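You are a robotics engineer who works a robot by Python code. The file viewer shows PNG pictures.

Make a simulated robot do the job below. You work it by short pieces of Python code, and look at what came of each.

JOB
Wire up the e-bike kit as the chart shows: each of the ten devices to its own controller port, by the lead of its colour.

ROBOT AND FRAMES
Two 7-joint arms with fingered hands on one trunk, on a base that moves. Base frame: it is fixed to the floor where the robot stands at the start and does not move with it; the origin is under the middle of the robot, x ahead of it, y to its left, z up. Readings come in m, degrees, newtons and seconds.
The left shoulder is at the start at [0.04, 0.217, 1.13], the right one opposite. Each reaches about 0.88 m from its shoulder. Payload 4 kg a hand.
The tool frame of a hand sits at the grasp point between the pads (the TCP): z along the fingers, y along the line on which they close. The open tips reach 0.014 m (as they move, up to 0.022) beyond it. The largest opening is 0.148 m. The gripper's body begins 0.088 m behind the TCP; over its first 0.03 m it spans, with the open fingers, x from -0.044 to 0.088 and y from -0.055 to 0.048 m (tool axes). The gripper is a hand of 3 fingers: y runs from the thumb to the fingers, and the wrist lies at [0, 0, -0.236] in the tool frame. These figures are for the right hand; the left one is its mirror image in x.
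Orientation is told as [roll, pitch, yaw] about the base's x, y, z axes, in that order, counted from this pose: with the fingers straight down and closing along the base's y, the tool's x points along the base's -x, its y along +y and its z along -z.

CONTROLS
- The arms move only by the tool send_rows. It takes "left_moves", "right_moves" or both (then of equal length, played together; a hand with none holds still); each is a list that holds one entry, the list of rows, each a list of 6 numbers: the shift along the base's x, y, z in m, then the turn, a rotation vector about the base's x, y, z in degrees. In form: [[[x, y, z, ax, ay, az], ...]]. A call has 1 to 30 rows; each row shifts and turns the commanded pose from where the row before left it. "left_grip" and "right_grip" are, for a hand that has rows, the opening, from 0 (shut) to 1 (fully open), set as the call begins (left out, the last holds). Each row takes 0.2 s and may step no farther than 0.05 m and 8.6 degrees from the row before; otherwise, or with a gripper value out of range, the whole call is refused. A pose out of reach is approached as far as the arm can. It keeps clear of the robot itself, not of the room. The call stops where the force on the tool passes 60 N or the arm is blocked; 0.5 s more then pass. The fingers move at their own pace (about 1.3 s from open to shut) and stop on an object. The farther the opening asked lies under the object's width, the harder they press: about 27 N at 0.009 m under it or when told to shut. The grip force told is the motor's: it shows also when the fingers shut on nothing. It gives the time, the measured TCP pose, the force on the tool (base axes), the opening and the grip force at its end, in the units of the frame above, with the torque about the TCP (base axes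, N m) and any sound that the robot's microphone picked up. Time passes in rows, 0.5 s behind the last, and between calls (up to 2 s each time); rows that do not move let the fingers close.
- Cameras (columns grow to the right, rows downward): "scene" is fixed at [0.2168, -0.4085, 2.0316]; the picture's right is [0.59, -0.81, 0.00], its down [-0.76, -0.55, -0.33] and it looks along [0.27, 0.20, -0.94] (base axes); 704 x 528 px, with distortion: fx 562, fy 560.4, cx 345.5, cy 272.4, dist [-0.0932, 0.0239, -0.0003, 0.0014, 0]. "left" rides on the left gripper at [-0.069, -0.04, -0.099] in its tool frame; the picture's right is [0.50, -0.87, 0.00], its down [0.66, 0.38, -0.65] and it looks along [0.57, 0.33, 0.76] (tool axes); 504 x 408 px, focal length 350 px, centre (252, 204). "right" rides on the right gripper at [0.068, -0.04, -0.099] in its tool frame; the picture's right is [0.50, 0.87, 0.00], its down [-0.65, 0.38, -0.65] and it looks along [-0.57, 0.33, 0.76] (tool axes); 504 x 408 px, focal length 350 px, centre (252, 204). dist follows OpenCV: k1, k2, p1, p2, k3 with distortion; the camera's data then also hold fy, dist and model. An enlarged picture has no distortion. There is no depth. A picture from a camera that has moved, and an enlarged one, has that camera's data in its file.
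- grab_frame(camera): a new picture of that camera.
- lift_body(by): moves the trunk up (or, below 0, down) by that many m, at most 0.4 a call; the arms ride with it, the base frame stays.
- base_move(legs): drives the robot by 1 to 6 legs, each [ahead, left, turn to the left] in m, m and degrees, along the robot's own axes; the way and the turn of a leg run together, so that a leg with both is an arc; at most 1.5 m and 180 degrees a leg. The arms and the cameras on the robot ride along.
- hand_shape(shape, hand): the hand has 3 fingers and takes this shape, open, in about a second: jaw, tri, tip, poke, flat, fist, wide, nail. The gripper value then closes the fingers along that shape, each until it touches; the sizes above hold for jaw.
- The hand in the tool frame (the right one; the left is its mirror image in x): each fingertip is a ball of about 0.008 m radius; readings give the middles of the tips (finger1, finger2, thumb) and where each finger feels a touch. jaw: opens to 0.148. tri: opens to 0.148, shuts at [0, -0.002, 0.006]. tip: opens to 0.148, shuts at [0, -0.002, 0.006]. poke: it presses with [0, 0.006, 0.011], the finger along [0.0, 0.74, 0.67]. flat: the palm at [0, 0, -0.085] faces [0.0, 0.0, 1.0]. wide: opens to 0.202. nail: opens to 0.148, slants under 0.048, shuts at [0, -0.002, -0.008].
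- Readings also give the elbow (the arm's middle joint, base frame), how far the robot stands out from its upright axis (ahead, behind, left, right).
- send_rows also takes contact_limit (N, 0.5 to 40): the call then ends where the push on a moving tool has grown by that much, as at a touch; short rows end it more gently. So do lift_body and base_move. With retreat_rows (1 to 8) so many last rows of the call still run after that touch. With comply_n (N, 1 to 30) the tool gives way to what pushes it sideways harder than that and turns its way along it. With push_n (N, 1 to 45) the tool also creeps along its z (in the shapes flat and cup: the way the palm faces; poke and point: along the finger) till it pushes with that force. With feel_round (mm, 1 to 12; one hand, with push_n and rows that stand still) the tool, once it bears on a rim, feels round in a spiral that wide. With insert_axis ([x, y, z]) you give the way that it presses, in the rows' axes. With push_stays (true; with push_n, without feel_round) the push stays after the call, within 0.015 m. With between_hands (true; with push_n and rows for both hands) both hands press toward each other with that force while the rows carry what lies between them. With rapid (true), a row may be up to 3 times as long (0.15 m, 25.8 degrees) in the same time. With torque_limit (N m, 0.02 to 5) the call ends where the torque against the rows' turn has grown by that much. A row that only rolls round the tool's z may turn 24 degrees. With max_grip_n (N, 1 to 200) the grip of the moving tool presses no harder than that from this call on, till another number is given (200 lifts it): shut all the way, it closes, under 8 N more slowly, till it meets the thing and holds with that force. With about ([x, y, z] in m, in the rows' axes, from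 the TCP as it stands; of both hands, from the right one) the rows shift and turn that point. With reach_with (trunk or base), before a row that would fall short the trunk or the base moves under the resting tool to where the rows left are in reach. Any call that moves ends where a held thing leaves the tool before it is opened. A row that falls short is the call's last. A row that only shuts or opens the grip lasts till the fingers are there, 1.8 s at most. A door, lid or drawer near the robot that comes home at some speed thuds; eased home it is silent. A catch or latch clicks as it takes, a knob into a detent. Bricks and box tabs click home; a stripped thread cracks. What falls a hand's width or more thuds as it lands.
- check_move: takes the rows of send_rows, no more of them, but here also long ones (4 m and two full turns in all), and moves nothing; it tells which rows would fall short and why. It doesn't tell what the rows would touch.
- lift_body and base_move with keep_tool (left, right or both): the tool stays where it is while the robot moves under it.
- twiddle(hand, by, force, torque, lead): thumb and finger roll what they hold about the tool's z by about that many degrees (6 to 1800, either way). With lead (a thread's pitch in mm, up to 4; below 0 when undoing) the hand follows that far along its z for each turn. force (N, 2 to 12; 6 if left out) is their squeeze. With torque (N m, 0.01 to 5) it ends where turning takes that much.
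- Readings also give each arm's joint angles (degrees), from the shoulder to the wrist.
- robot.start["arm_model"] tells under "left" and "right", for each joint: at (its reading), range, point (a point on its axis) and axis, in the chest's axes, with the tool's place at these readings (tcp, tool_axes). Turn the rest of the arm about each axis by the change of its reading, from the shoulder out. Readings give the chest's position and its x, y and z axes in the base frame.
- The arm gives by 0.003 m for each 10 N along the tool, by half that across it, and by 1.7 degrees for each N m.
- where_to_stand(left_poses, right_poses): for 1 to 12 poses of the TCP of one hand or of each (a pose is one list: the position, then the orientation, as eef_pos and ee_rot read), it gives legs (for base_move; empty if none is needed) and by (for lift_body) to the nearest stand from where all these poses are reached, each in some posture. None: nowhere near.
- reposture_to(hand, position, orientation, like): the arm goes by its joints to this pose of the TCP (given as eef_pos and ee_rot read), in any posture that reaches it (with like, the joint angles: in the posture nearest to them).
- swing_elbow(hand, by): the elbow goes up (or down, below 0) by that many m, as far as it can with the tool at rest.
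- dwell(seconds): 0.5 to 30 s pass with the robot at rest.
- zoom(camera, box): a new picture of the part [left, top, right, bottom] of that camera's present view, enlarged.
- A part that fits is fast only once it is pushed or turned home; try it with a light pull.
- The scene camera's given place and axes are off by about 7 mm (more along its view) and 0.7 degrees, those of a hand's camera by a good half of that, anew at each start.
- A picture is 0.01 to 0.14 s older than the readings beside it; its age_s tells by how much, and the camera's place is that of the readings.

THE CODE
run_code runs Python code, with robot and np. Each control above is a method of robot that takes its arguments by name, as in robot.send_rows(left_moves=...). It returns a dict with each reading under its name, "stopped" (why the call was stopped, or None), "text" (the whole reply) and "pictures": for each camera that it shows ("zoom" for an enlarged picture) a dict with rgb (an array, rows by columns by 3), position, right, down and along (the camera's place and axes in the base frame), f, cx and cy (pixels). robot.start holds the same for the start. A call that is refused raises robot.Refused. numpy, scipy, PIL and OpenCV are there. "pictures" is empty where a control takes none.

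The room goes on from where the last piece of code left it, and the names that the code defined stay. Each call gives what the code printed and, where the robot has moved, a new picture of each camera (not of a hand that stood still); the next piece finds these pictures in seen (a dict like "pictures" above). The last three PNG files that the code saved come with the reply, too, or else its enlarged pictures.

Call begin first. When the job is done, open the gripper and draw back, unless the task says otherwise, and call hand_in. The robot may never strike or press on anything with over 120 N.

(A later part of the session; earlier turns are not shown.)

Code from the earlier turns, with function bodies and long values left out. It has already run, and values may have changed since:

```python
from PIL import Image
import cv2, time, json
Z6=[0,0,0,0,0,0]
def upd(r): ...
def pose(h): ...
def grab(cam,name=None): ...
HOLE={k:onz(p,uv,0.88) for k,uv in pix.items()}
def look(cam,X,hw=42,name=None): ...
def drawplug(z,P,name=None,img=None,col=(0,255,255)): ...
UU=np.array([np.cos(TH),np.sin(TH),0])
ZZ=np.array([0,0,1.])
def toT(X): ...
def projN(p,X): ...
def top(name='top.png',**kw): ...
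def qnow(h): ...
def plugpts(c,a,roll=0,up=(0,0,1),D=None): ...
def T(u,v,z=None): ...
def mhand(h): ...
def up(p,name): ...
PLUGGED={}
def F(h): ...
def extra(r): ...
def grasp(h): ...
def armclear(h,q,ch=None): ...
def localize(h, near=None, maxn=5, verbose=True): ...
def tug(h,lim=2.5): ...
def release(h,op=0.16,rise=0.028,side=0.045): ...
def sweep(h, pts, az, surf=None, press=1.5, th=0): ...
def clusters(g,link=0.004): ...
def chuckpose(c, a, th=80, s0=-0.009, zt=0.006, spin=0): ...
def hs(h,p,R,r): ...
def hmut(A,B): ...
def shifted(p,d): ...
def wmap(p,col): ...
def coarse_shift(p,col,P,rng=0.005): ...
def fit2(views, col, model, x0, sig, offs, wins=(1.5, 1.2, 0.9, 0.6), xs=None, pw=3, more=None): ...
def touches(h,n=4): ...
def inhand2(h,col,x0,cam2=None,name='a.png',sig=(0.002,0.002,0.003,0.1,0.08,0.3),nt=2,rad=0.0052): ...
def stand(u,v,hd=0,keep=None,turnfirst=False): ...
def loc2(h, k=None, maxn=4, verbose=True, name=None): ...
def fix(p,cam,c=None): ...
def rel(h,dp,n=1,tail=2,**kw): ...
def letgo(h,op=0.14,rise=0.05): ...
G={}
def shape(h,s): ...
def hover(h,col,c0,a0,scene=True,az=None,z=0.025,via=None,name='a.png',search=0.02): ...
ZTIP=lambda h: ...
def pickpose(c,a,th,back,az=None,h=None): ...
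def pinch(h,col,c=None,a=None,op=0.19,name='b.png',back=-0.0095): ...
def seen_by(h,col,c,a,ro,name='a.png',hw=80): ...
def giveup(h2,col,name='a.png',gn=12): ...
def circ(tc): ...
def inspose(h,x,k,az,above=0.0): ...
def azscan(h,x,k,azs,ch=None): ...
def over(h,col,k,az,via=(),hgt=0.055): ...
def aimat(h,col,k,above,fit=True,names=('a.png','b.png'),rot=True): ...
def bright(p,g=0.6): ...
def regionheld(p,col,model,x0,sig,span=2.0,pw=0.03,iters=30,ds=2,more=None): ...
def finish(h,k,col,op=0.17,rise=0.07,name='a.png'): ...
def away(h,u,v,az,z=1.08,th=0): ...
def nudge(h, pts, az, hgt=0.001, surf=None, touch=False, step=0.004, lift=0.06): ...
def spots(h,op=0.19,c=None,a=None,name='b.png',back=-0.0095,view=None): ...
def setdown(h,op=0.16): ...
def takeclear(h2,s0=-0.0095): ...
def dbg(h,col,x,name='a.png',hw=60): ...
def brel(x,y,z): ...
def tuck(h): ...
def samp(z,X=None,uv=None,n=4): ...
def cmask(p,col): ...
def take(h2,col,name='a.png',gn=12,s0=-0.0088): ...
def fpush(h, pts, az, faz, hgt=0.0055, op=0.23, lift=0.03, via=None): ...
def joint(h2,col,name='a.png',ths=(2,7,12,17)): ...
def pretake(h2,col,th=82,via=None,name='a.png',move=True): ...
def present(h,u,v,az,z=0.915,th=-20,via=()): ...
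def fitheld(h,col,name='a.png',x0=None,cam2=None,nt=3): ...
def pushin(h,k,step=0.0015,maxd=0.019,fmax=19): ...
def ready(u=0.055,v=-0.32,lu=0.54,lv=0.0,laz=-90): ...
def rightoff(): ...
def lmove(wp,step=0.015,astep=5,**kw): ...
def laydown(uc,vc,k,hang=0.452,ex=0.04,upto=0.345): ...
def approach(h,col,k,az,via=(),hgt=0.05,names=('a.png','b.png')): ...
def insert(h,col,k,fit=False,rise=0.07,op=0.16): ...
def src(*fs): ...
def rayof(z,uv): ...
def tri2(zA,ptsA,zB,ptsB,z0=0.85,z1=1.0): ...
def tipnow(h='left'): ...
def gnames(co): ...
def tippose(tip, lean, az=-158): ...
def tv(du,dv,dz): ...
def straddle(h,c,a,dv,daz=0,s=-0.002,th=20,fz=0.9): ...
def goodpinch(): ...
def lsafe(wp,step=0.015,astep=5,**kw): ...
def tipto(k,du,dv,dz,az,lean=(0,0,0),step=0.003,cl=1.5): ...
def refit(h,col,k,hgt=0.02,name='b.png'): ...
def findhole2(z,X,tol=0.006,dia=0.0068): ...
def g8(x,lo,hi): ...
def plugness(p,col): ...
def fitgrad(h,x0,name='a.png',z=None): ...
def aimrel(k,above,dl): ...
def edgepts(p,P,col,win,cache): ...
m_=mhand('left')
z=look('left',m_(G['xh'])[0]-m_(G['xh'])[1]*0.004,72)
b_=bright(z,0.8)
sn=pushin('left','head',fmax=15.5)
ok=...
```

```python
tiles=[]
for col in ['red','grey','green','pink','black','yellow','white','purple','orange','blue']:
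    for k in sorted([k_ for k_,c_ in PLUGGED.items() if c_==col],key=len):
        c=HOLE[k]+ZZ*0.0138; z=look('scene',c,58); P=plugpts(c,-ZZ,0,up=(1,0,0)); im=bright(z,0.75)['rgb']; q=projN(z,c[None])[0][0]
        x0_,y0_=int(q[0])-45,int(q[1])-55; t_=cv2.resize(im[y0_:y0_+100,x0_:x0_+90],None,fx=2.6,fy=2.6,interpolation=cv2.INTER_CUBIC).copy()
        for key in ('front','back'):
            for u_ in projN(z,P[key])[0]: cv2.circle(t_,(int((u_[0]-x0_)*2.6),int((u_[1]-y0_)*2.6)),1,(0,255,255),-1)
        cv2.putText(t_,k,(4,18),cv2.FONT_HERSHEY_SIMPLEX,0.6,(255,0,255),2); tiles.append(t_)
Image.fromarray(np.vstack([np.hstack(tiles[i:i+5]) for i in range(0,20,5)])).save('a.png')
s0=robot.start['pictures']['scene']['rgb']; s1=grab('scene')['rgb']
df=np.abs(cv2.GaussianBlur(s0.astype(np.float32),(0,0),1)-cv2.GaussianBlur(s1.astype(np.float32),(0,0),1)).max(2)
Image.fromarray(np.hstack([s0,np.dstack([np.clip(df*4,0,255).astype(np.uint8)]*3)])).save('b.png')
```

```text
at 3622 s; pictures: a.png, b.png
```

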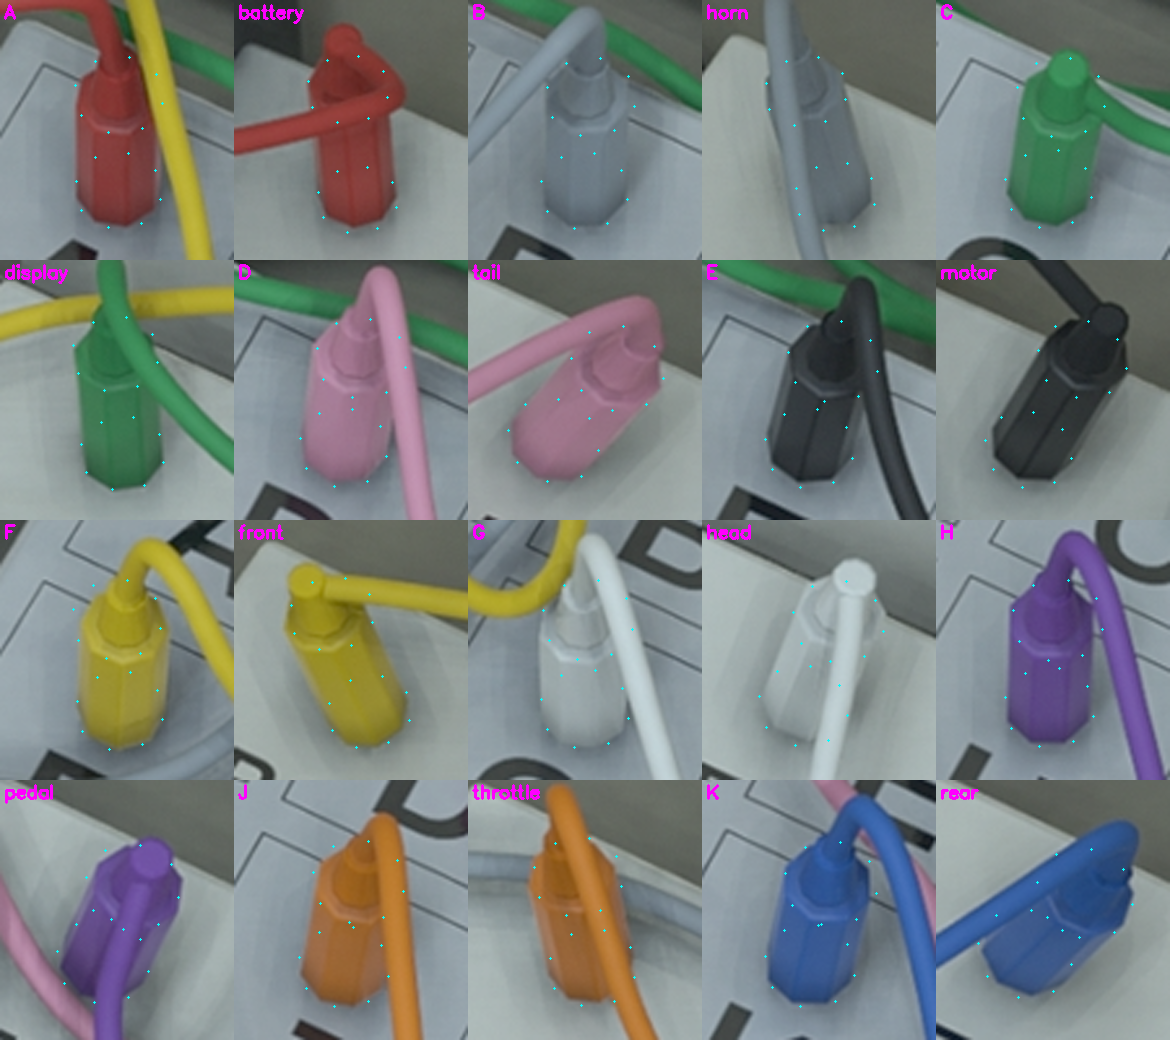

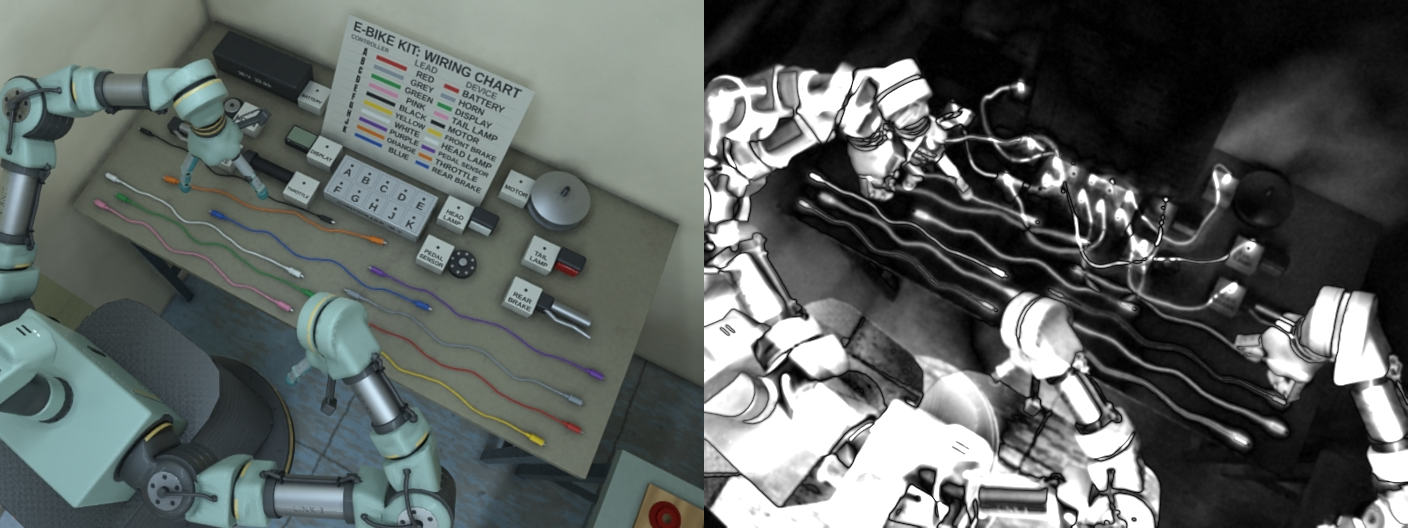

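```python
r=upd(robot.send_rows(left_moves=[[[float(x_) for x_ in np.r_[-UU*0.004,0,0,0]]]*6+[Z6]*3],right_moves=[[[float(x_) for x_ in np.r_[-UU*0.004,0,0,0]]]*6+[Z6]*3],left_grip=1.0,right_grip=1.0))
r=upd(robot.dwell(seconds=3)); print(r['stopped'],extra(r))
for h_ in ('left','right'): print(h_,toT(pose(h_)[0]),r[h_+'_finger_gap'],F(h_).round(1),armclear(h_,qnow(h_)))
top('top.png')
```

```text
None []
left [0.417  0.0217 1.1794] 0.1467 [-0.1  0.1  0.2] (162, 'lwall', 2)
right [ 0.4258 -0.6597  1.1786] 0.1479 [-0.1 -0.   0.1] (406, 'table', 2)
at 3627 s; pictures: scene, right, left, top.png
```

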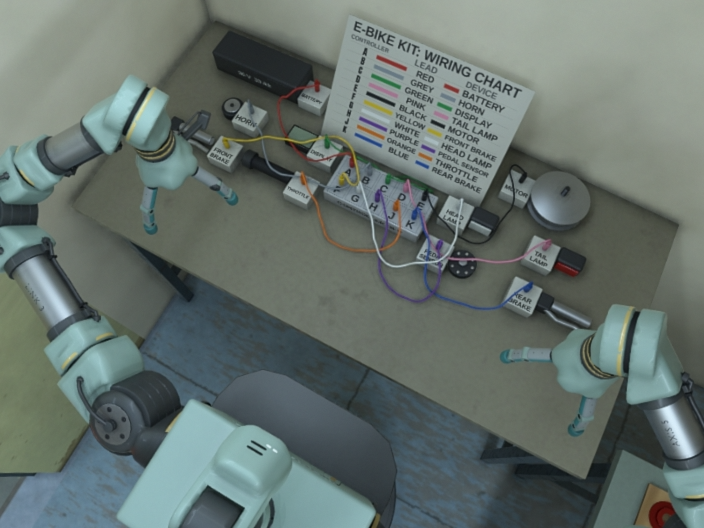

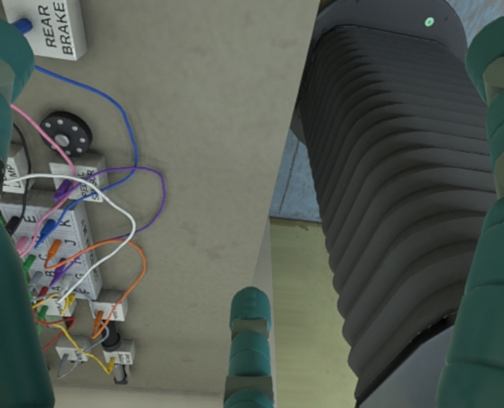

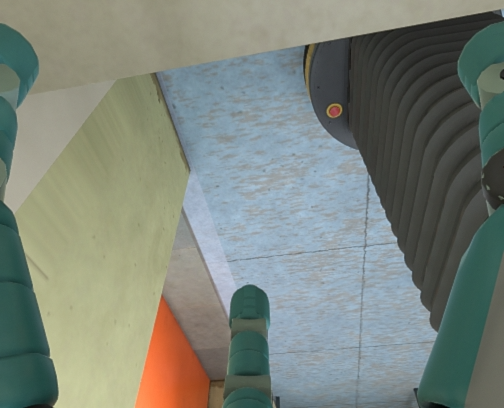

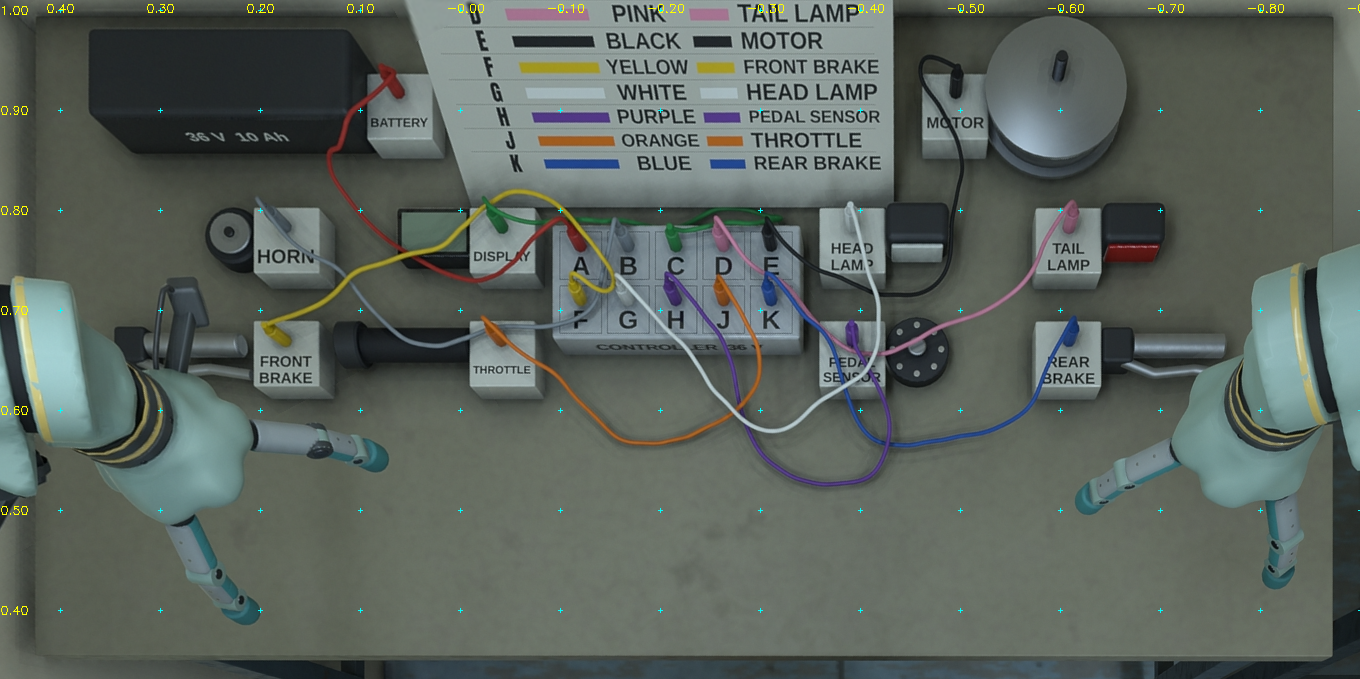

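Request:
hand_in()

```text
Handed in.
```

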